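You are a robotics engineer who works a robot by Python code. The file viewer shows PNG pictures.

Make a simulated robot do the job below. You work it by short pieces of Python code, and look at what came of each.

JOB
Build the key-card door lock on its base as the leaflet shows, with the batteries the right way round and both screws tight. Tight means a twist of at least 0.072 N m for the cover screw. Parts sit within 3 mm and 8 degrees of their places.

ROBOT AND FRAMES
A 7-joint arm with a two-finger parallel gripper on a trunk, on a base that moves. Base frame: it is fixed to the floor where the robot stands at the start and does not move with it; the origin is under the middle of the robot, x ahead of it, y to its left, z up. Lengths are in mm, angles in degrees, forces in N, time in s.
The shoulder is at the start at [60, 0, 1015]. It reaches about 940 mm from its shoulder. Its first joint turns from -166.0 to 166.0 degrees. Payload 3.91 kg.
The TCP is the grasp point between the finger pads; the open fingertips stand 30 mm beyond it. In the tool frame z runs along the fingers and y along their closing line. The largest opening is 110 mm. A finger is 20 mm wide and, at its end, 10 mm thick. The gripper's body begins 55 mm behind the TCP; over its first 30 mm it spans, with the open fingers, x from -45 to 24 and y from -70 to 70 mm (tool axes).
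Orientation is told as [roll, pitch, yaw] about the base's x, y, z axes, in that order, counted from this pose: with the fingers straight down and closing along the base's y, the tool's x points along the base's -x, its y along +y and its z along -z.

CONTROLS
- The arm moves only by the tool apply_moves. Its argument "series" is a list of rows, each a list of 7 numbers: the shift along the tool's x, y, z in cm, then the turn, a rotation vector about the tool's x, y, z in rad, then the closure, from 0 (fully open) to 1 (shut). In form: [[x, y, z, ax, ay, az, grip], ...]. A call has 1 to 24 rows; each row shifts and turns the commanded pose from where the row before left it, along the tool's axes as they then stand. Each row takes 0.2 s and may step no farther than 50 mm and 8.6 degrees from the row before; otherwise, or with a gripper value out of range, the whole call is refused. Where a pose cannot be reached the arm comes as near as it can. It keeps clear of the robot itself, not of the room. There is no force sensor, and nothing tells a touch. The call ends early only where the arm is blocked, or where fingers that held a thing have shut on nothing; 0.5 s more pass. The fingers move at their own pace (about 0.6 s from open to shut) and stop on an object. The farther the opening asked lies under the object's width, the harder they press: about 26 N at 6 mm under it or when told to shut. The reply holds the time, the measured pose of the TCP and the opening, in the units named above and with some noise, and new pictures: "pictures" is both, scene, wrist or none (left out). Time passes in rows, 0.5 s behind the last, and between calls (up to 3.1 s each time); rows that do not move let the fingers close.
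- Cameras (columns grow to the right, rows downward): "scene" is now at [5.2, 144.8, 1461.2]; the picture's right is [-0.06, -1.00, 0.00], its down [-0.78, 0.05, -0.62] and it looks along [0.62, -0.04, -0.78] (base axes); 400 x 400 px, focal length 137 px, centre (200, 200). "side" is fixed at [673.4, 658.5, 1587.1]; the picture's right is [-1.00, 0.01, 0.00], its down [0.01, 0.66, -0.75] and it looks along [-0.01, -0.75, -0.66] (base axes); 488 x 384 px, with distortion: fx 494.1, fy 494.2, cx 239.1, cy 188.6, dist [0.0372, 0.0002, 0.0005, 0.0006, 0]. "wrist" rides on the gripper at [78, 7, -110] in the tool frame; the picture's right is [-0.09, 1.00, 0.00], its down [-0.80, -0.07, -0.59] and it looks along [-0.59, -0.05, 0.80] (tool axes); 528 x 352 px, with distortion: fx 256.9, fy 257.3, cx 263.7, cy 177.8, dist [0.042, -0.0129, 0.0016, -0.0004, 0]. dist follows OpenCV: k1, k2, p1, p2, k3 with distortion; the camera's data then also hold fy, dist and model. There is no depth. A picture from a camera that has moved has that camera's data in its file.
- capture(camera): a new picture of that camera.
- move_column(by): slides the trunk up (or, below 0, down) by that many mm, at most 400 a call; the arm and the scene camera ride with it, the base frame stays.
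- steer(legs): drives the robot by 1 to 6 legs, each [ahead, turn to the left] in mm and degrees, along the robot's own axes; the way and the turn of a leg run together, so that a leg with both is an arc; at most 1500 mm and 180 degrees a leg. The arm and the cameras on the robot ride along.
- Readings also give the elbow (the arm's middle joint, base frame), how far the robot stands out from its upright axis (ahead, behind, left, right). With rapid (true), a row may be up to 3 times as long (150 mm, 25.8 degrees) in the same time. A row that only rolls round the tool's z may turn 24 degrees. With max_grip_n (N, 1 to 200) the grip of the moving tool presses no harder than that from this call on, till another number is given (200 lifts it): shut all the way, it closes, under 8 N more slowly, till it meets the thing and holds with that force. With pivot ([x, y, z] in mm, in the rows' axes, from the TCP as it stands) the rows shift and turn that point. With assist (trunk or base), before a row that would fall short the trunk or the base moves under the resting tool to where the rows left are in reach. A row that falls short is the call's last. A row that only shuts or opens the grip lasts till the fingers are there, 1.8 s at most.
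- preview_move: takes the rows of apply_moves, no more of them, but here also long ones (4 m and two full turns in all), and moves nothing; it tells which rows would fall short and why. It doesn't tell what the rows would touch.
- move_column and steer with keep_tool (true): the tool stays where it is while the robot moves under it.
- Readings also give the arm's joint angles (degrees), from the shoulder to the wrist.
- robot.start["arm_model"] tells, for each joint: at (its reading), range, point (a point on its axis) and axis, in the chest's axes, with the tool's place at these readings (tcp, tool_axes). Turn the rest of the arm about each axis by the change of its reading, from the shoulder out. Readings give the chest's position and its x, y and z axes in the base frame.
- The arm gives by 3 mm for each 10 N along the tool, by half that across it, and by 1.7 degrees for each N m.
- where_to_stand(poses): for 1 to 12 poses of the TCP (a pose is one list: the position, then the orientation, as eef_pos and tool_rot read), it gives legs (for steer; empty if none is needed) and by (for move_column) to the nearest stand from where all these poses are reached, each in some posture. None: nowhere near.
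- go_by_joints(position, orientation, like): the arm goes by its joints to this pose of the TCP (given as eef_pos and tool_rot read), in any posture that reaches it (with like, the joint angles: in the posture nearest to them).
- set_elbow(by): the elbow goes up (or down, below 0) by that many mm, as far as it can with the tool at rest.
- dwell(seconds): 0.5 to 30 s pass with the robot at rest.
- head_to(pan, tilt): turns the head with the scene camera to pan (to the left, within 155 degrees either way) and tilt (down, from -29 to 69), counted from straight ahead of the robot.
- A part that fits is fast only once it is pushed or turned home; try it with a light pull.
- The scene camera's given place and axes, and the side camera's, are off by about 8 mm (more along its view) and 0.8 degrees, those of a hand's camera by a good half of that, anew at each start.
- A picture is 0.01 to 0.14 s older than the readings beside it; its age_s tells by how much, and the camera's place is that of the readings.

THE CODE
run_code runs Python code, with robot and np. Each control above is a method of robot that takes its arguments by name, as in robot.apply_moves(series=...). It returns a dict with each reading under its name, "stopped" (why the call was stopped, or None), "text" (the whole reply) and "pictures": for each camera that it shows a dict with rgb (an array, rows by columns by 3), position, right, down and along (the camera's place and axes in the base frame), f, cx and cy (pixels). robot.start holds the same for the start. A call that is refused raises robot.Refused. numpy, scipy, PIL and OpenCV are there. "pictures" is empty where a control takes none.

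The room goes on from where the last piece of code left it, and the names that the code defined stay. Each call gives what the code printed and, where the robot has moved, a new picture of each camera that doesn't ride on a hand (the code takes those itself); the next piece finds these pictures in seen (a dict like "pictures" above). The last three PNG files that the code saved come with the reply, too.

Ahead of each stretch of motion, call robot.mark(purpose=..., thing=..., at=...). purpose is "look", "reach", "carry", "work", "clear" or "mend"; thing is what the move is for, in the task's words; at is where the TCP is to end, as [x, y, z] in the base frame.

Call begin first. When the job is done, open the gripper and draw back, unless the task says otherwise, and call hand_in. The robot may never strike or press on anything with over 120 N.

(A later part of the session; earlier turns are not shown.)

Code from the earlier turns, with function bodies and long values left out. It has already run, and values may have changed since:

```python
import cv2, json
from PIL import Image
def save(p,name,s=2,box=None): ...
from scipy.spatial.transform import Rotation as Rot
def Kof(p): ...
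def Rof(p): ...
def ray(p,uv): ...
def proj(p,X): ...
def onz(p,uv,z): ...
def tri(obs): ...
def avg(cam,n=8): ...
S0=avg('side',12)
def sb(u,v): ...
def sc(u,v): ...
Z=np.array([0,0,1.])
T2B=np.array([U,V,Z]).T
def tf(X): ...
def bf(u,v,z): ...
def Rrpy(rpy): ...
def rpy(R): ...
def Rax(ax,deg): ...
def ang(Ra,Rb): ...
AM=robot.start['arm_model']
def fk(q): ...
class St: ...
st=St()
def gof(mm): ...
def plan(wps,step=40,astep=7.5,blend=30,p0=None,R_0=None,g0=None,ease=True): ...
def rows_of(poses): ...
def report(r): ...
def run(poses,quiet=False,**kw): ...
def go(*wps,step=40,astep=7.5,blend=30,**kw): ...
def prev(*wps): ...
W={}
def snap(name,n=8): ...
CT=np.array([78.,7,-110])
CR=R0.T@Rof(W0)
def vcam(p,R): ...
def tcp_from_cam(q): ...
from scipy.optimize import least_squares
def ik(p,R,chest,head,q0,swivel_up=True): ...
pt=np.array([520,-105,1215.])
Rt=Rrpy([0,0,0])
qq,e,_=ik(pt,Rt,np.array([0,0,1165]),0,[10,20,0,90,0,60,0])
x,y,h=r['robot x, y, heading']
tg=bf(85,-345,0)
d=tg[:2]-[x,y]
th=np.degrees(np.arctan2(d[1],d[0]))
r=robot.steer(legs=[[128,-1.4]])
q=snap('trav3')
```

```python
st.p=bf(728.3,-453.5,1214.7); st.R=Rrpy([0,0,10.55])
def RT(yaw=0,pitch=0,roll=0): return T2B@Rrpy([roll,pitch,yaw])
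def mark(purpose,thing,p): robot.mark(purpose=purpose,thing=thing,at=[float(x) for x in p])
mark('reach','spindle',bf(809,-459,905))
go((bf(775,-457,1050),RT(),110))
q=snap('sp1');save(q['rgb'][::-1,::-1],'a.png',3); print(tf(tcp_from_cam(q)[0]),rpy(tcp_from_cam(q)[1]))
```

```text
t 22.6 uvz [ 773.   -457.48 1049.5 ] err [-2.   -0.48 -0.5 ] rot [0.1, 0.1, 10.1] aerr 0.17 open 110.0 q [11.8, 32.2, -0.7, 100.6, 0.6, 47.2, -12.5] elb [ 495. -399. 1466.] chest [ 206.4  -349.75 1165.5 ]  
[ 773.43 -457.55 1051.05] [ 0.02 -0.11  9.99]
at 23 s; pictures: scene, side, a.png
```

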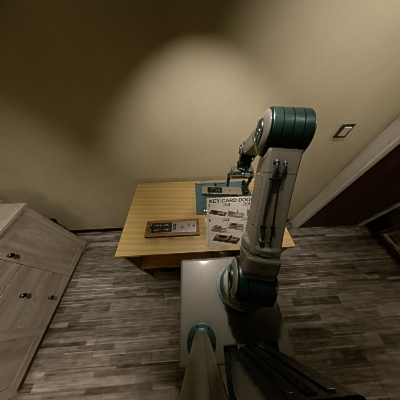

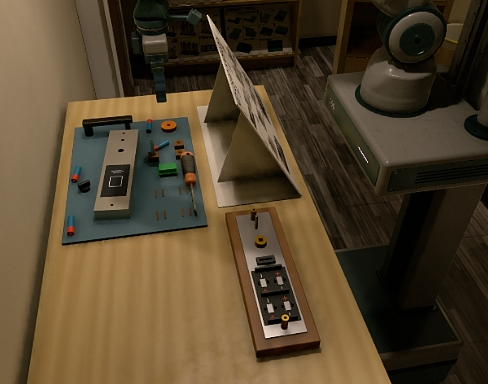

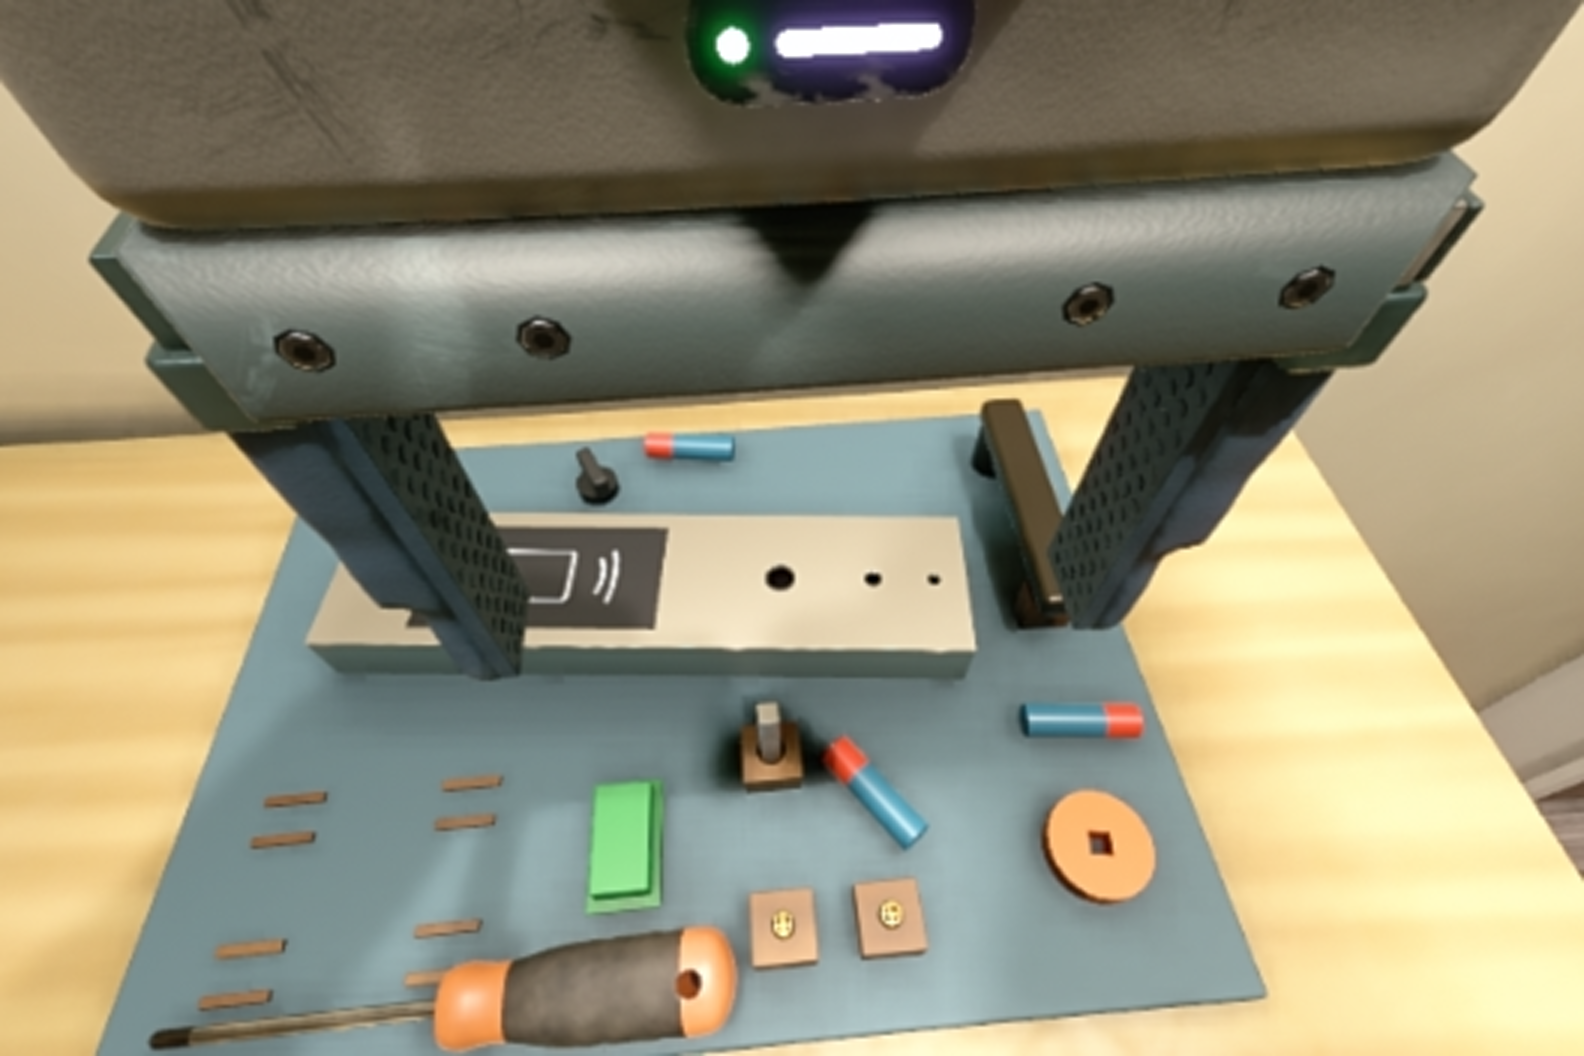

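```python
from scipy.ndimage import map_coordinates, gaussian_filter
FL=np.diag([-1.,-1,1]); CRF=CR@FL
rv=lambda d: cv2.Rodrigues(np.radians(np.array(d,float)))[0]
PR={}   # name -> value
PRI={}  # name -> (mean,sigma)
def par(n,v,s):
    v=np.atleast_1d(np.array(v,float)); PR[n]=v.copy(); PRI[n]=(v.copy(),np.ones_like(v)*np.array(s,float))
VW={}
par('wt',[0,0,0],3.5);par('wr',[0,0,0],0.5);par('st',[0,0,0],10);par('sr',[0,0,0],1.0)
def add_wrist(n):
    q=W[n]; p2,R2=tcp_from_cam(q); p=(p2+q['mp'])/2; R=Rot.from_matrix([R2,q['mR']]).mean().as_matrix()
    d=np.array(q['dist'])*[1,1,-1,-1,1]
    VW[n]=dict(kind='w',img=np.ascontiguousarray(q['rgb'][::-1,::-1]),K=np.array([[q['f'],0,527-q['cx']],[0,q['fy'],351-q['cy']],[0,0,1]]),d=d,p=tf(p),R=T2B.T@R,op=q['rd']['opening'])
    par('dp_'+n,[0,0,0],0.5);par('dr_'+n,[0,0,0],0.08)
def add_side(n,q): VW[n]=dict(kind='s',img=q['rgb'],K=Kof(q),d=np.array(q['dist']),p=tf(q['position']),R=T2B.T@Rof(q))
def toolpose(n):
    v=VW[n]; return v['p']+PR['dp_'+n], rv(PR['dr_'+n])@v['R']
def campose(n):
    v=VW[n]
    if v['kind']=='s': return v['p']+PR['st'], rv(PR['sr'])@v['R']
    p,R=toolpose(n); return p+R@(CT+PR['wt']), R@rv(PR['wr'])@CRF
def pj(n,X):
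    o,R=campose(n); Xc=(np.atleast_2d(np.array(X,float))-o)@R; v=VW[n]
    x=Xc[:,0]/Xc[:,2];y=Xc[:,1]/Xc[:,2];r2=x*x+y*y;k1,k2,p1,p2,_=v['d'];s=1+k1*r2+k2*r2*r2
    return np.c_[(x*s+2*p1*x*y+p2*(r2+2*x*x))*v['K'][0,0]+v['K'][0,2],(y*s+p1*(r2+2*y*y)+2*p2*x*y)*v['K'][1,1]+v['K'][1,2]]
def rays(n,uv):
    v=VW[n];o,R=campose(n);m=cv2.undistortPoints(np.array(uv,float).reshape(-1,1,2),v['K'],v['d'])[:,0]
    D=np.c_[m,np.ones(len(m))]@R.T; return o,D/np.linalg.norm(D,axis=1)[:,None]
def bp(n,uv,z,axis=2):
    o,D=rays(n,uv); return np.squeeze(o+D*((z-o[axis])/D[:,axis])[:,None])
def tri2(obs):
    A=np.zeros((3,3));b=np.zeros(3)
    for n,uv in obs.items():
        o,D=rays(n,uv);M=np.eye(3)-np.outer(D[0],D[0]);A+=M;b+=M@o
    X=np.linalg.solve(A,b)
    s=least_squares(lambda X:np.concatenate([pj(n,X)[0]-uv for n,uv in obs.items()]),X); return s.x,s.fun
def crop(n,c,hw=20,s=12,curves=(),pts=(),gam=1.,hh=None,grid=5):
    hh=hh or hw; im=VW[n]['img']
    if len(c)==3: c=pj(n,c)[0]
    x0=int(round(c[0]))-hw;y0=int(round(c[1]))-hh
    if gam!=1: im=(255*(im/255.)**gam).astype(np.uint8)
    o=cv2.warpAffine(im,np.array([[s,0,-x0*s],[0,s,-y0*s]],float),(2*hw*s,2*hh*s),flags=cv2.INTER_CUBIC)
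    g=grid if grid*s>=40 else (10 if s>=4 else 20)
    for x in range(x0,x0+2*hw):
        if x%g==0: cv2.line(o,((x-x0)*s,0),((x-x0)*s,8),(255,255,0),1);cv2.putText(o,str(x),((x-x0)*s-12,20),0,0.4,(255,255,0),1)
    for y in range(y0,y0+2*hh):
        if y%g==0: cv2.line(o,(0,(y-y0)*s),(8,(y-y0)*s),(255,255,0),1);cv2.putText(o,str(y),(10,(y-y0)*s+4),0,0.4,(255,255,0),1)
    cols=[(255,0,255),(0,255,255),(0,255,0),(255,0,0)]
    for i,cu in enumerate(curves):
        cu=np.array(cu,float); uv=pj(n,cu) if cu.shape[1]==3 else cu
        cv2.polylines(o,[np.round((uv-[x0,y0])*s*16).astype(np.int32)],False,cols[i%2],1,cv2.LINE_AA,4)
    for p_ in pts:
        uv=pj(n,p_)[0] if len(p_)==3 else np.array(p_)
        cv2.circle(o,tuple(int(k) for k in np.round((uv-[x0,y0])*s*16)),24,(255,0,0),-1,cv2.LINE_AA,4)
    cv2.putText(o,'%s (%d,%d) x%d'%(n,x0,y0,s),(40,o.shape[0]-6),0,0.45,(0,255,0),1)
    return o
def sheet(ims,name,cols=3):
    h=max(i.shape[0] for i in ims);w=max(i.shape[1] for i in ims);cols=min(cols,len(ims));rows=-(-len(ims)//cols)
    o=np.zeros((rows*h,cols*w,3),np.uint8)
    for k,i in enumerate(ims): o[k//cols*h:k//cols*h+i.shape[0],k%cols*w:k%cols*w+i.shape[1]]=i
    Image.fromarray(o).save(name)
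for n in W: add_wrist(n)
add_side('S0',S0)
z3=lambda x,y:((x+.5)/3-.5,(y+.5)/3-.5)
PO={ 'ch_big':{'trav2':z3(792,503),'trav3':z3(785.5,651.5),'sp1':z3(780,577),'S0':sb(460,317)},
 'ch_knob':{'trav2':z3(848,506),'trav3':z3(850,653),'sp1':z3(873,579),'S0':sb(472,244)},
 'ch_r':{'trav2':z3(884.5,507),'trav3':z3(892.5,654),'sp1':z3(934,580),'S0':sb(481,198)},
 'ch_l':{'trav2':z3(545,495),'S0':sb(398,699)},
 'sptop':{'trav2':z3(783,569),'trav3':z3(777.5,751),'sp1':z3(767,711),'S0':sb(676,256)},
 'scrL':{'trav3':z3(786,886.5),'sp1':z3(783,924),'S0':sb(876,324)},
 'scrR':{'trav3':z3(856,881),'sp1':z3(891,913),'S0':sb(866,259)},
 'disc':{'trav2':z3(968,650),'trav3':z3(995,836),'sp1':z3(1100,843),'S0':sb(795,139)},
 'matFL':{'trav':z3(734,603),'trav3':z3(346,1002),'S0':sb(1067,841)},
 'matFR':{'trav3':z3(1094,935),'sp1':z3(1266,995),'S0':sb(927,87)},
 'matBR':{'trav2':z3(967,407),'trav3':z3(978,516),'sp1':z3(1039,410),'S0':sb(140,162)},
 'matBL':{'trav2':z3(497,426),'S0':sb(50,970)},
 'postR':{'trav':z3(729,702),'S0':sc(305,67),'leaf2':(80+65/4-.375,120+355/4-.375)},
 'postL':{'trav':z3(269,819),'S0':sc(527,822)},
 'hub':{'trav':z3(619,739),'S0':sc(356,277),'trav2':z3(171,935)},
 'bladetop':{'trav':z3(685,707),'S0':sc(326,108),'trav2':z3(236,922)},
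 'baseBR':{'trav':z3(763,639),'S0':sc(108,91)},
 'baseFR':{'trav':z3(804,794),'S0':sc(458,48)},
 'baseFL':{'trav':z3(220,952),'S0':sc(772,986)},
 'baseBL':{'trav':z3(251,761),'S0':sc(326,1058)},
 'leafTL':{'trav':z3(855,414),'trav2':z3(216,709),'S0':(235.6,103.4)},
 'leafTR':{'leaf1':z3(1281,464),'trav2':z3(1478,640),'S0':(207,14.7)},
}
for k,o in PO.items(): print(k,*tri2(o))
```

```text
ch_big [ 881.5  -462.09  865.86] [-0.05 -1.12  0.16  0.07  0.27 -0.62  1.84  1.24]
ch_knob [ 876.81 -503.92  865.85] [-0.1  -1.35  0.05  0.22  0.42 -0.64  1.93  1.45]
ch_r [ 873.56 -531.08  866.41] [-0.08 -1.27 -0.13  0.27  0.53 -0.65  1.81  1.47]
ch_l [ 903.3  -275.67  862.82] [ 0.43 -1.39  1.13  0.71]
sptop [ 807.18 -451.67  890.87] [-0.02 -1.45 -0.06 -0.13  0.25  0.29  1.06  0.76]
scrL [ 743.55 -451.74  855.37] [ 0.06 -0.23 -0.02  0.03  0.31  0.05]
scrR [ 743.55 -490.42  855.72] [-0.31 -0.4   0.22  0.13  0.29  0.09]
disc [ 761.55 -574.63  849.76] [-0.32 -1.7  -0.45  0.28  0.8   0.16  0.87  1.32]
matFL [ 711.14 -211.2   829.94] [ 0.79 -0.87 -0.28  0.59 -0.4   0.72]
matFR [ 710.25 -618.5   840.81] [-0.92 -0.64  0.72  0.3  -0.08  0.65]
matBR [1004.89 -624.62  833.18] [-0.21 -0.98  0.23 -0.13  0.55 -0.96  1.75  2.02]
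matBL [1008.5  -212.91  830.72] [ 0.34 -1.06  0.69  0.49]
postR [ 613.63 -190.07  876.98] [ 1.49 -0.03  0.52  1.41 -0.49 -0.88]
postL [614.18  71.7  877.27] [ 0.08 -0.28  0.32  0.1 ]
hub [ 614.16 -119.7   863.27] [ 1.12 -0.22  0.06  0.62 -0.62 -0.17]
bladetop [ 613.8  -164.3   885.78] [ 1.88 -0.27  0.11  1.11 -1.01 -0.4 ]
baseBR [ 667.38 -221.94  848.5 ] [ 0.32 -0.91  0.82  0.59]
baseFR [ 557.89 -220.48  849.8 ] [ 0.21 -0.63  0.74  0.38]
baseFL [560.94 105.21 844.72] [-0.01  0.03 -0.04 -0.01]
baseBL [669.21 104.75 843.98] [ 0.16 -0.57  0.55  0.2 ]
leafTL [ 635.99 -262.35 1087.27] [ 1.95 -0.09 -0.72 -1.08  0.9   2.36]
leafTR [ 634.98 -678.57 1088.08] [-1.59  0.23  1.75 -0.4   0.4   3.19]
at 23 s; pictures: none, as the robot has not moved
```

```python
BL={}  # residual blocks: key -> (deps, fn)
def vdeps(n): return ['st','sr'] if VW[n]['kind']=='s' else ['wt','wr','dp_'+n,'dr_'+n]
def add_pt(k,n,uv,sig=0.3):
    uv=np.array(uv,float); BL[(n,k)]=(vdeps(n)+['X'+k],lambda:(pj(n,PR['X'+k])[0]-uv)/sig)
COV={}
def solve(free=None,it=5,verbose=False):
    names=[k for k in (PR if free is None else free)]
    idx={};N=0
    for k in names: idx[k]=slice(N,N+len(PR[k]));N+=len(PR[k])
    bl=[(key,[d for d in deps if d in idx],fn) for key,(deps,fn) in BL.items()];bl=[b for b in bl if b[1]]
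    for _ in range(it):
        H=np.zeros((N,N));g=np.zeros(N)
        for k in names:
            m,s=PRI[k];H[idx[k],idx[k]]+=np.diag(1/s**2);g[idx[k]]+=(PR[k]-m)/s**2
        for key,deps,fn in bl:
            r=fn()
            if len(r)==0: continue
            J=[];I=[]
            for d in deps:
                for j in range(len(PR[d])):
                    PR[d][j]+=1e-3;J.append((fn()-r)/1e-3);PR[d][j]-=1e-3;I.append(idx[d].start+j)
            J=np.array(J).T;w=1/(1+(r/getattr(fn,'c',2.5))**2)
            H[np.ix_(I,I)]+=J.T@(J*w[:,None]);g[I]+=J.T@(w*r)
        dx=-np.linalg.solve(H,g)
        for k in names: PR[k]+=dx[idx[k]]
        if np.abs(dx).max()<5e-3: break
    sd=np.sqrt(np.diag(np.linalg.inv(H)))
    for k in names: COV[k]=sd[idx[k]]
def show(*ks):
    for k in ks: print(k,PR[k],'+-',COV.get(k))
for k,o in PO.items():
    par('X'+k,tri2(o)[0],100)
    for n,uv in o.items(): add_pt(k,n,uv)
def same_z(ks,sig=0.2): BL[('z',)+tuple(ks)]=(['X'+k for k in ks],lambda:np.diff([PR['X'+k][2] for k in ks])/sig)
solve(it=10)
for sg in (3,1,.2):
    same_z(['matFL','matFR','matBR','matBL'],sg);same_z(['baseBR','baseFR','baseFL','baseBL'],sg);same_z(['ch_big','ch_knob','ch_r','ch_l'],sg);same_z(['postR','postL'],sg);same_z(['leafTL','leafTR'],sg)
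    solve(it=10)
show(*PR)
print({k:f().round(1).tolist() for k,(d,f) in BL.items() if np.abs(f()).max()>1.5})
sheet([crop('leaf1',(165,205),45,8,gam=.5),crop('trav3',(365,185),45,8,gam=.6),crop('trav',(165,205),45,8,gam=.5),crop('leaf1',(365,185),45,8,gam=.6)],'a.png',2)
```

```text
wt [ 3.86 -2.08 -0.49] +- [1.45 3.   1.91]
wr [-0.28  0.06  0.08] +- [0.14 0.13 0.13]
st [-0.17 -1.77 -0.55] +- [3.33 3.33 3.04]
sr [ 0.49  0.06 -0.12] +- [0.11 0.14 0.15]
dp_leaf1 [ 0.08  0.13 -0.08] +- [0.49 0.48 0.49]
dr_leaf1 [0.01 0.01 0.02] +- [0.08 0.08 0.08]
dp_leaf2 [-0.18  0.21 -0.02] +- [0.47 0.46 0.48]
dr_leaf2 [0.02 0.02 0.04] +- [0.07 0.08 0.07]
dp_trav [-0.13 -0.07 -0.26] +- [0.47 0.46 0.46]
dr_trav [-0.01  0.   -0.01] +- [0.07 0.07 0.07]
dp_trav2 [ 0.56 -0.12  0.3 ] +- [0.4  0.42 0.42]
dr_trav2 [ 0.01 -0.04 -0.03] +- [0.06 0.06 0.06]
dp_trav3 [-0.05 -0.19  0.17] +- [0.42 0.42 0.45]
dr_trav3 [-0.05  0.02  0.01] +- [0.06 0.06 0.06]
dp_sp1 [-0.26  0.05 -0.1 ] +- [0.42 0.44 0.44]
dr_sp1 [ 0.02 -0.01 -0.01] +- [0.07 0.07 0.07]
Xch_big [ 882.34 -462.93  856.29] +- [1.38 3.04 1.8 ]
Xch_knob [ 877.38 -505.78  856.27] +- [1.37 3.08 1.8 ]
Xch_r [ 874.29 -533.75  856.25] +- [1.37 3.11 1.79]
Xch_l [ 902.75 -272.99  856.24] +- [1.55 3.02 1.8 ]
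Xsptop [ 806.88 -452.34  881.12] +- [1.34 3.03 1.87]
XscrL [ 741.2  -452.28  842.77] +- [1.32 3.08 1.95]
XscrR [ 741.28 -492.54  841.95] +- [1.32 3.12 2.01]
Xdisc [ 759.71 -578.78  838.1 ] +- [1.35 3.24 2.03]
XmatFL [ 708.32 -208.34  824.07] +- [1.51 3.1  1.79]
XmatFR [ 706.51 -626.48  824.1 ] +- [1.37 3.39 1.8 ]
XmatBR [1005.88 -628.17  824.11] +- [1.6 3.3 1.8]
XmatBL [1007.72 -209.89  824.13] +- [1.73 3.04 1.81]
XpostR [ 612.04 -187.49  872.31] +- [1.51 3.08 1.8 ]
XpostL [612.56  75.67 872.3 ] +- [1.87 3.11 1.8 ]
Xhub [ 612.15 -116.1   858.3 ] +- [1.57 3.09 1.8 ]
Xbladetop [ 611.72 -161.33  880.61] +- [1.51 3.08 1.78]
XbaseBR [ 665.83 -221.27  839.46] +- [1.51 3.17 1.85]
XbaseFR [ 555.49 -220.25  839.47] +- [1.52 3.2  1.85]
XbaseFL [558.86 109.69 839.47] +- [1.95 3.19 1.85]
XbaseBL [667.8  108.93 839.45] +- [1.96 3.13 1.86]
XleafTL [ 634.15 -261.31 1084.25] +- [1.34 2.99 1.64]
XleafTR [ 632.2  -681.21 1084.23] +- [1.39 3.32 1.62]
{('trav2', 'matBL'): [-0.0, 1.7], ('trav', 'bladetop'): [1.8, 0.4], ('S0', 'leafTL'): [1.5, -0.2]}
at 23 s; pictures: a.png
```

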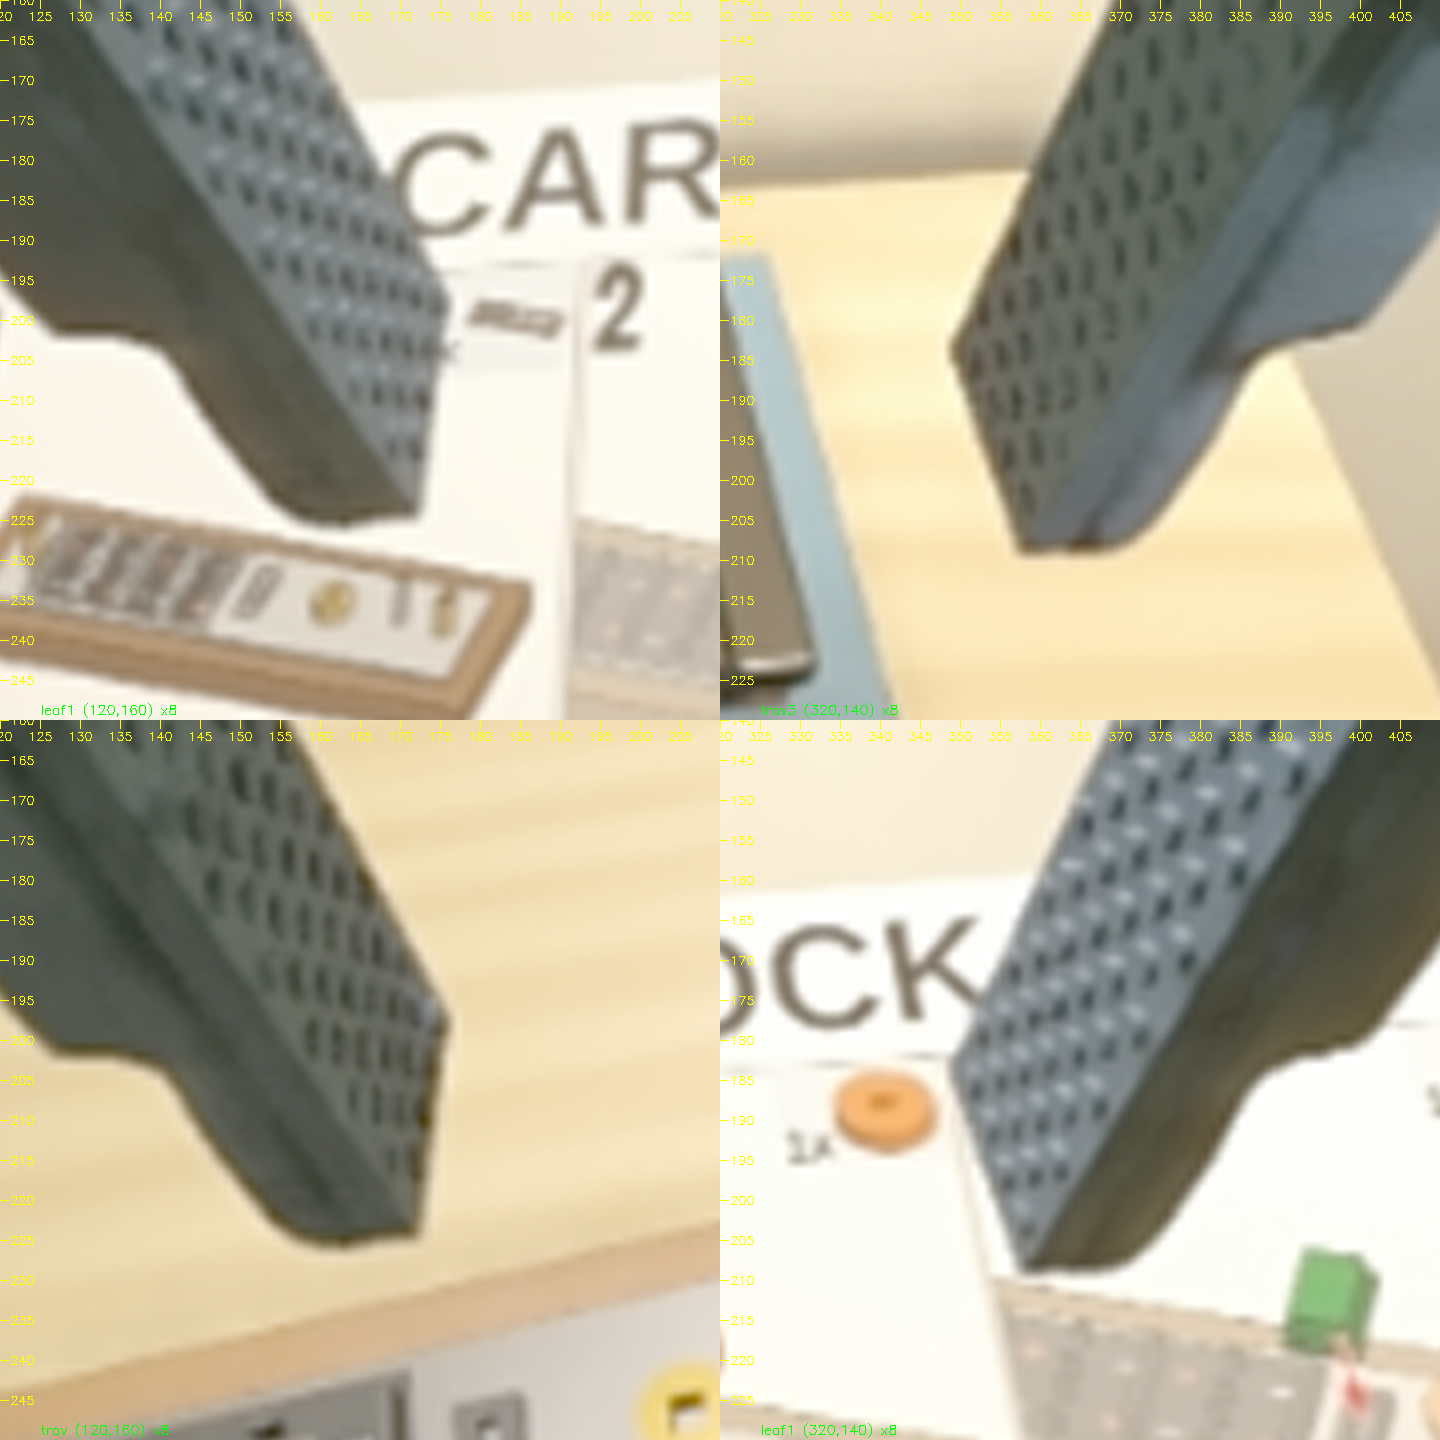

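```python
VW['T']=dict(VW['trav']);VW['T']['p']=np.zeros(3);VW['T']['R']=np.eye(3);par('dp_T',[0,0,0],1e-3);par('dr_T',[0,0,0],1e-3)
par('fing',[10,55,30],[.7,.15,.3])
FUV=np.array([(176.3,197.0),(172.4,224.6),(348.5,183.8),(357.6,209.2)])
BL['fing']=(['wt','wr','fing'],lambda:(pj('T',np.array([(-1,1,1),(1,1,1),(-1,-1,1),(1,-1,1)])*PR['fing'])-FUV).ravel()/.3)
print(BL['fing'][1]()); BL['fing'][1].c=100
solve(it=10);show('wt','wr','fing','st','sr','Xsptop','XmatFL','Xhub');print(BL['fing'][1]())
# edge models
EM={}
def emodel(name,deps,fn): EM[name]=(deps,fn)   # fn(t array in 0..1) -> Nx3
def fmask(n):
    v=VW[n]
    if 'mask' in v: return v['mask']
    m=np.ones(v['img'].shape[:2],np.uint8)
    if v['kind']=='w':
        cv2.fillPoly(m,[np.array([(0,0),(528,0),(528,120),(0,149)])],0)
        h=v['op']/2
        for sg in (1,-1):
            for za,zb,th in((0,30,10),(-60,5,18)):
                X=[(x,sg*y,z) for x in(-10.5,10.5) for y in(h,h+th) for z in(za,zb)]
                cv2.fillConvexPoly(m,cv2.convexHull(pj('T',X).round().astype(np.int32)),0)
    m[0]=m[-1]=0;m[:,0]=m[:,-1]=0
    v['mask']=cv2.erode(m,np.ones((5,5),np.uint8));return v['mask']
EO={}
def find_edge(n,name,t0=0.08,t1=0.92,rng=2.,sp=2.,thr=5,sig=0.35,maxn=24):
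    deps,fn=EM[name];tt=np.linspace(t0,t1,30);L=np.linalg.norm(np.diff(pj(n,fn(tt)),axis=0),axis=1).sum()
    t=np.linspace(t0,t1,int(np.clip(L/sp,3,maxn)));uv=pj(n,fn(t));tg=pj(n,fn(t+1e-3))-uv;tg/=np.linalg.norm(tg,axis=1)[:,None];nr=np.c_[-tg[:,1],tg[:,0]]
    im=VW[n]['img'].astype(float);m=fmask(n);s=np.arange(-rng-1,rng+1.01,.1);T=[];Q=[];Nn=[]
    if 'spl' not in VW[n]:
        from scipy.ndimage import spline_filter
        VW[n]['spl']=[spline_filter(im[...,c]) for c in range(3)]
    for i in range(len(t)):
        x,y=uv[i].round().astype(int)
        if not(0<=x<m.shape[1] and 0<=y<m.shape[0] and m[y,x]): continue
        pp=uv[i]+s[:,None,None]*nr[i]+np.array([-.7,0,.7])[None,:,None]*tg[i]
        pr=np.array([map_coordinates(c,[pp[...,1],pp[...,0]],prefilter=False,mode='nearest').mean(1) for c in VW[n]['spl']]).T
        g=np.linalg.norm(pr[12:]-pr[:-12],axis=1)/1.2/1.73;ss=s[6:-6]
        c=[j for j in range(1,len(g)-1) if g[j]>=g[j-1] and g[j]>g[j+1] and g[j]>thr]
        if not c: continue
        j=max(c,key=lambda j:g[j]*np.exp(-.5*(ss[j]/rng)**2))
        T.append(t[i]);Q.append(uv[i]+ss[j]*nr[i]);Nn.append(nr[i])
    if not T: BL.pop((n,name),None);EO.pop((n,name),None);return 0
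    T=np.array(T);Q=np.array(Q);Nn=np.array(Nn);EO[(n,name)]=Q
    f=lambda:((pj(n,fn(T))-Q)*Nn).sum(1)/sig
    f.c=1.2
    BL[(n,name)]=(list(dict.fromkeys(vdeps(n)+deps)),f);return len(T)
def rz(a): a=np.radians(a);c,s=np.cos(a),np.sin(a);return np.array([[c,-s,0],[s,c,0],[0,0,1.]])
def seg(a,b,t): a=np.array(a,float);return a+np.outer(t,np.array(b)-a)
def circ(c,r,t): return np.array(c,float)+r*np.c_[np.cos(2*np.pi*t),np.sin(2*np.pi*t),0*t]
def rect_c(c,hu,hv,yaw): return np.array(c,float)+np.array([(-hu,hv,0),(-hu,-hv,0),(hu,-hv,0),(hu,hv,0),(-hu,hv,0)])@rz(yaw).T
def rect_model(name,deps,f):  # f()->corners ; edges 0 front,1 right,2 back,3 left
    for i in range(4): emodel(name+str(i),deps,lambda t,i=i:seg(*f()[i:i+2],t))
    return [name+str(i) for i in range(4)]
TT=np.linspace(0,1,41)
def cur(*names): return [EM[k][1](TT) for k in names]
def epts(n,*names): return [p for k in names for p in EO.get((n,k),[])]
sheet([crop(n,PR['Xsptop']-[0,0,20],24,10,curves=[rect_c(PR['Xsptop'],4,4,0)]) for n in('trav2','trav3','sp1','S0')],'a.png',2)
```

```text
[ -9.4  -10.26  -9.8   -6.51 -20.82 -10.   -21.51  -5.54]
wt [0.77 0.45 0.93] +- [0.4  0.46 0.53]
wr [-0.31  0.14  0.07] +- [0.13 0.13 0.1 ]
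fing [ 9.35 55.1  29.94] +- [0.11 0.14 0.3 ]
st [ 2.42 -1.51 -1.69] +- [2.57 2.24 2.55]
sr [ 0.54  0.1  -0.12] +- [0.11 0.13 0.11]
Xsptop [ 808.97 -449.56  880.63] +- [0.79 0.73 1.27]
XmatFL [ 710.55 -206.09  823.67] +- [0.91 1.12 1.2 ]
Xhub [ 614.54 -114.05  858.18] +- [0.89 1.09 1.11]
[-0.28  0.3   0.65  0.16  0.1  -0.76 -0.56  0.07]
at 23 s; pictures: a.png
```

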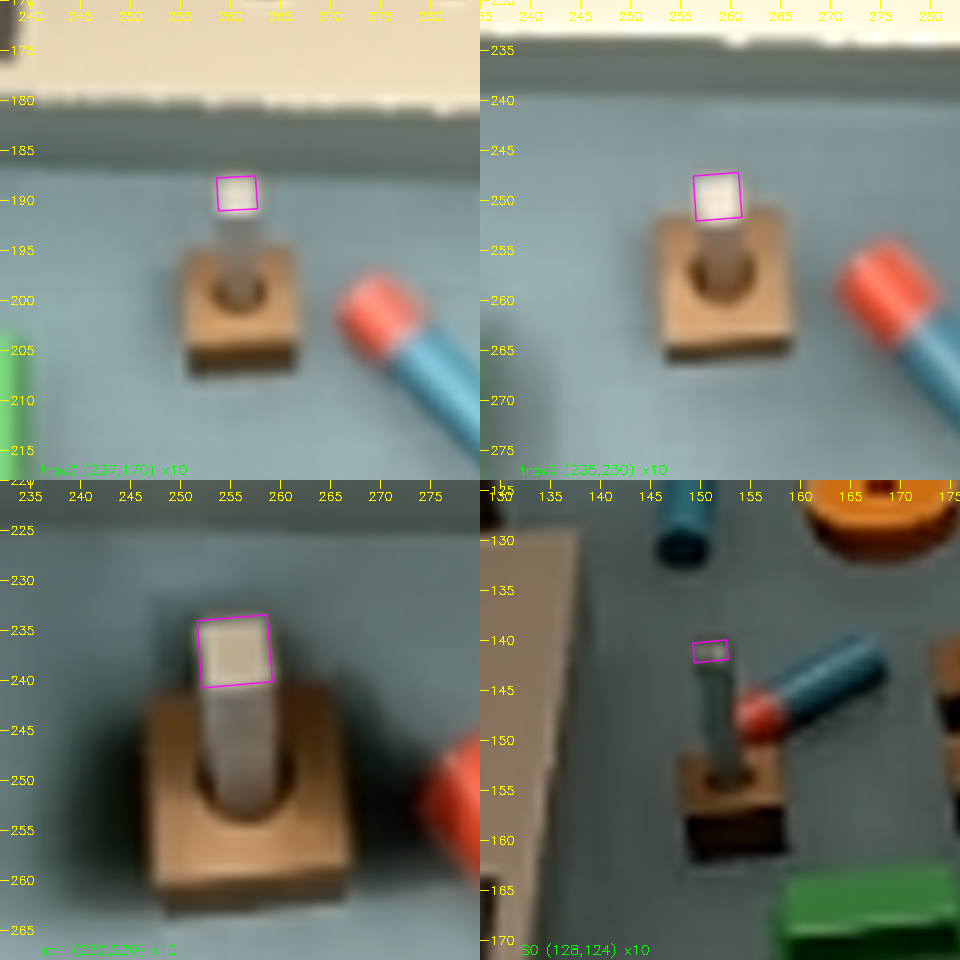

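```python
def look(n,side=True,k=8):
    snap(n,k);add_wrist(n)
    if side: add_side('S'+n,avg('side',k))
    print(n,'pose',VW[n]['p'],'cmd',tf(st.p),'diff',VW[n]['p']-tf(st.p),'rpy',rpy(VW[n]['R']),'op',VW[n]['op'])
st.p=st.p+bf(-1,0,0)
go((bf(809,-449.6,925),RT(),32))
look('sp2')
sheet([crop('sp2',(264,230),150,5,hh=120,curves=[rect_c(PR['Xsptop'],4,4,0)])],'a.png')
```

```text
t 24.2 uvz [ 807.14 -449.28  925.2 ] err [-1.86  0.32  0.2 ] rot [0.1, 0.2, 10.0] aerr 0.22 open 32.1 q [10.4, 48.8, -0.5, 94.4, 0.7, 37.1, -11.0] elb [ 572. -407. 1387.] chest [ 206.2  -349.72 1165.4 ]  
sp2 pose [ 808.07 -449.43  924.88] cmd [ 809.  -449.6  925. ] diff [-0.93  0.17 -0.12] rpy [0.1  0.18 0.01] op 32.1
at 24 s; pictures: scene, side, a.png
```

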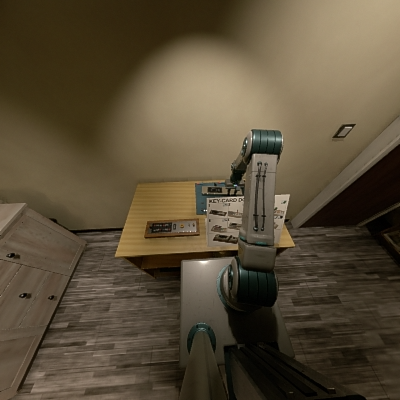

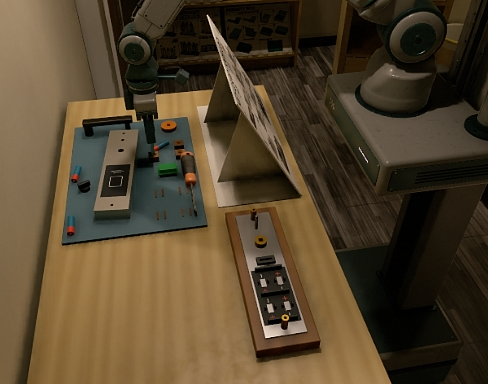

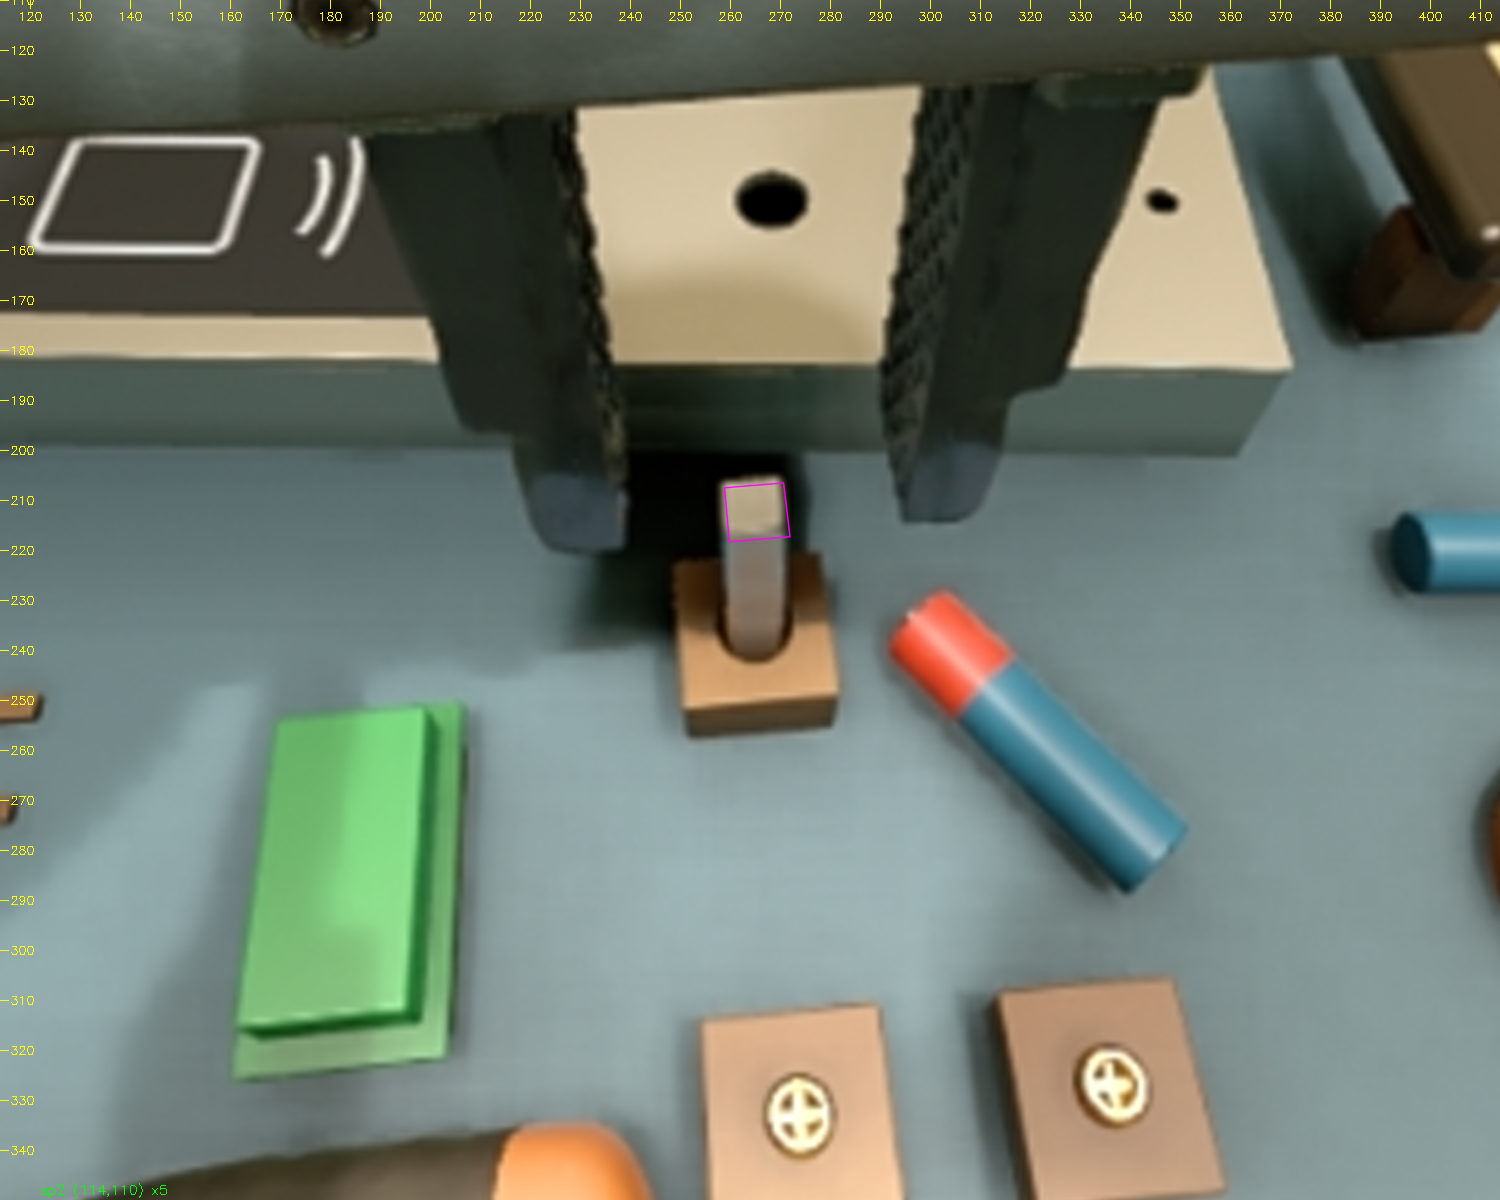

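```python
for k,uv in {'ch_big':(268.4,150.0),'ch_r':(346.4,150.2),'sptop':(264.6,211),'scrL':(274,333),'scrR':(336.9,326.8)}.items(): add_pt(k,'sp2',uv)
solve()
def rect_obj(name,c,hu,hv,yaw,sig=(20,20,20,5,5,10)):
    par(name,[*c,hu,hv,yaw],sig); return rect_model(name,[name],lambda:rect_c(PR[name][:3],*PR[name][3:]))
def circ_obj(name,c,r,sig=(20,20,20,3)):
    par(name,[*c,r],sig); emodel(name,[name],lambda t:circ(PR[name][:3],PR[name][3],t)); return [name]
def fit(views,names,free=None,its=2,**kw):
    for i in range(its):
        for n in views:
            for k in names:
                a=dict(kw)
                if np.linalg.norm(np.diff(EM[k][1](np.array([0,1.])),axis=0))<1e-6: a.setdefault('t0',0);a.setdefault('t1',.96)
                find_edge(n,k,**a)
        solve(free)
print(bp('sp2',[(372.5,183.5)],856),bp('trav3',[z3(466,697),z3(917,705),z3(911,607)],856))
print(bp('sp2',[(169.5,254),(199,251.5),(195.5,312),(161.5,315)],845),bp('sp2',[(254.3,314),(289.3,310.7),(313.5,308.7),(348.3,305.7)],838),bp('sp2',[(248.5,223),(281.7,249)],840))
cc=(PR['Xch_l']+PR['Xch_r'])/2; dd=PR['Xch_l']-PR['Xch_r']; print(cc,np.degrees(np.arctan2(-dd[0],dd[1])),np.linalg.norm(dd))
print(tri2({'sp2':(161.5,315),'S0':sb(848,444)}),tri2({'sp2':(199,251.5),'S0':sb(727,413)}))
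print(tri2({'sp2':(281.7,249),'S0':(157.6,150.8)}))
```

```text
[ 839.69 -541.28  856.  ] [[ 869.77 -252.5   856.  ]
 [ 840.21 -540.34  856.  ]
 [ 911.37 -548.9   856.  ]]
[[ 799.75 -377.77  845.  ]
 [ 799.51 -399.28  845.  ]
 [ 759.84 -399.54  845.  ]
 [ 760.27 -377.89  845.  ]] [[ 756.09 -437.29  838.  ]
 [ 755.93 -460.93  838.  ]
 [ 755.72 -477.39  838.  ]
 [ 755.54 -501.2   838.  ]] [[ 821.3  -437.03  840.  ]
 [ 797.41 -461.23  840.  ]]
[ 890.9  -400.1   856.26] -6.193411079349923 261.528973309569
(array([ 759.85, -378.73,  847.44]), array([-0.  ,  0.04, -0.16, -0.01])) (array([ 798.  , -400.23,  849.13]), array([ 0.  , -0.03,  0.1 ,  0.03]))
(array([ 797.06, -461.13,  841.06]), array([ 0.  , -0.02,  0.07,  0.02]))
at 24 s; pictures: none, as the robot has not moved
```

```python
Ecov=rect_obj('cov',(890.9,-400.1,856.2),36,145,-6.1)
Esp=rect_obj('sp',PR['Xsptop'],4,4,0)
Espb=rect_obj('spb',(809.2,-449.1,841),12,12,0)
EbL=rect_obj('bL',(744,-449.1,838),12,12,0);EbR=rect_obj('bR',(744,-489.2,838),12,12,0)
Egr=rect_obj('gr',(779.3,-389.2,848),19.5,10.6,0)
Emat=rect_obj('mat',np.mean([PR['Xmat'+k] for k in('FL','FR','BL','BR')],0),149.5,209,-.2)
Ehb=circ_obj('chb',PR['Xch_big'],6.5);Ehk=circ_obj('chk',PR['Xch_knob'],4);Ehr=circ_obj('chr',PR['Xch_r'],2.8)
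Edisc=circ_obj('disc',PR['Xdisc'],19);Edh=rect_obj('dh',PR['Xdisc'],4.3,4.3,-7)
V4=['trav2','trav3','sp1','sp2']
for i in range(3):
    for n in V4+['S0']:
        for k in Ecov+Emat[1:]: find_edge(n,k)
    for n in V4[1:]:
        for k in Esp+EbL+EbR+Egr+[Espb[0],Espb[1],Espb[3]]: find_edge(n,k,.2,.8,rng=1.5)
        for k in Ehb+Ehk+Ehr+Edisc: find_edge(n,k,0,.95,rng=1.5)
        for k in Edh: find_edge(n,k,.25,.75,rng=1)
    for n in ('trav3','sp1'): find_edge(n,Emat[0])
    solve()
show('wt','wr','st','sr','cov','sp','spb','bL','bR','gr','mat','chb','chk','chr','disc','dh','dp_sp1','dp_sp2','dr_sp2','XscrL','XscrR','Xhub')
sheet([crop('sp2',(264,240),130,5,hh=110,curves=cur(*Ecov,*Esp,*Espb,*EbL,*EbR,*Egr,*Ehb,*Ehr))],'a.png')
sheet([crop('sp1',(264,240),170,4,hh=110,curves=cur(*Ecov,*Esp,*Espb,*EbL,*EbR,*Egr,*Ehb,*Ehr,*Emat,*Edisc,*Edh))],'b.png')
sheet([crop('S0',(150,160),60,10,curves=cur(*Ecov,*Esp,*Espb,*EbL,*EbR,*Egr,*Ehb,*Ehr,*Emat,*Edisc,*Edh))],'c.png')
```

```text
wt [0.96 0.39 0.94] +- [0.29 0.24 0.5 ]
wr [-0.32  0.08  0.04] +- [0.06 0.06 0.08]
st [ 0.96 -1.34 -4.72] +- [2.   1.46 1.52]
sr [ 0.42  0.1  -0.02] +- [0.05 0.08 0.09]
cov [ 890.8  -400.01  855.83   36.17  146.23   -6.04] +- [0.53 0.46 0.7  0.08 0.23 0.09]
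sp [ 807.39 -449.31  884.72    3.87    3.88    0.29] +- [0.8  0.35 1.58 0.1  0.09 1.87]
spb [ 809.94 -449.56  838.25   11.92   12.12    0.5 ] +- [4.97 0.38 3.24 4.85 0.19 0.63]
bL [ 743.43 -449.23  841.5    11.6    11.54   -0.14] +- [0.49 0.34 1.93 0.08 0.11 0.44]
bR [ 743.62 -489.14  839.92   11.6    11.61   -0.21] +- [0.44 0.41 1.16 0.08 0.07 0.44]
gr [ 779.21 -389.32  846.48   19.7    10.59   -0.03] +- [0.51 0.43 1.15 0.11 0.06 0.28]
mat [ 858.58 -414.61  825.07  150.    209.58   -0.14] +- [0.52 0.5  0.72 0.23 0.3  0.09]
chb [ 884.08 -459.67  856.46    6.6 ] +- [0.82 0.42 1.09 0.08]
chk [ 880.95 -502.79  854.04    3.33] +- [2.59 0.87 4.42 0.21]
chr [ 878.18 -531.09  853.53    2.28] +- [2.5  1.27 4.44 0.24]
disc [ 762.64 -575.95  837.24   20.08] +- [0.47 0.5  0.82 0.06]
dh [ 762.56 -575.6   837.9     4.27    4.23   -8.8 ] +- [0.48 0.55 0.9  0.08 0.09 1.9 ]
dp_sp1 [-0.41  0.26  0.49] +- [0.3  0.3  0.28]
dp_sp2 [-0.27 -0.37 -0.24] +- [0.33 0.35 0.35]
dr_sp2 [-0.01  0.05  0.02] +- [0.05 0.07 0.05]
XscrL [ 743.84 -449.37  842.67] +- [0.44 0.37 1.13]
XscrR [ 743.84 -489.59  842.12] +- [0.45 0.44 1.19]
Xhub [ 614.61 -114.01  858.3 ] +- [0.66 0.7  0.89]
at 24 s; pictures: a.png, b.png, c.png
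```

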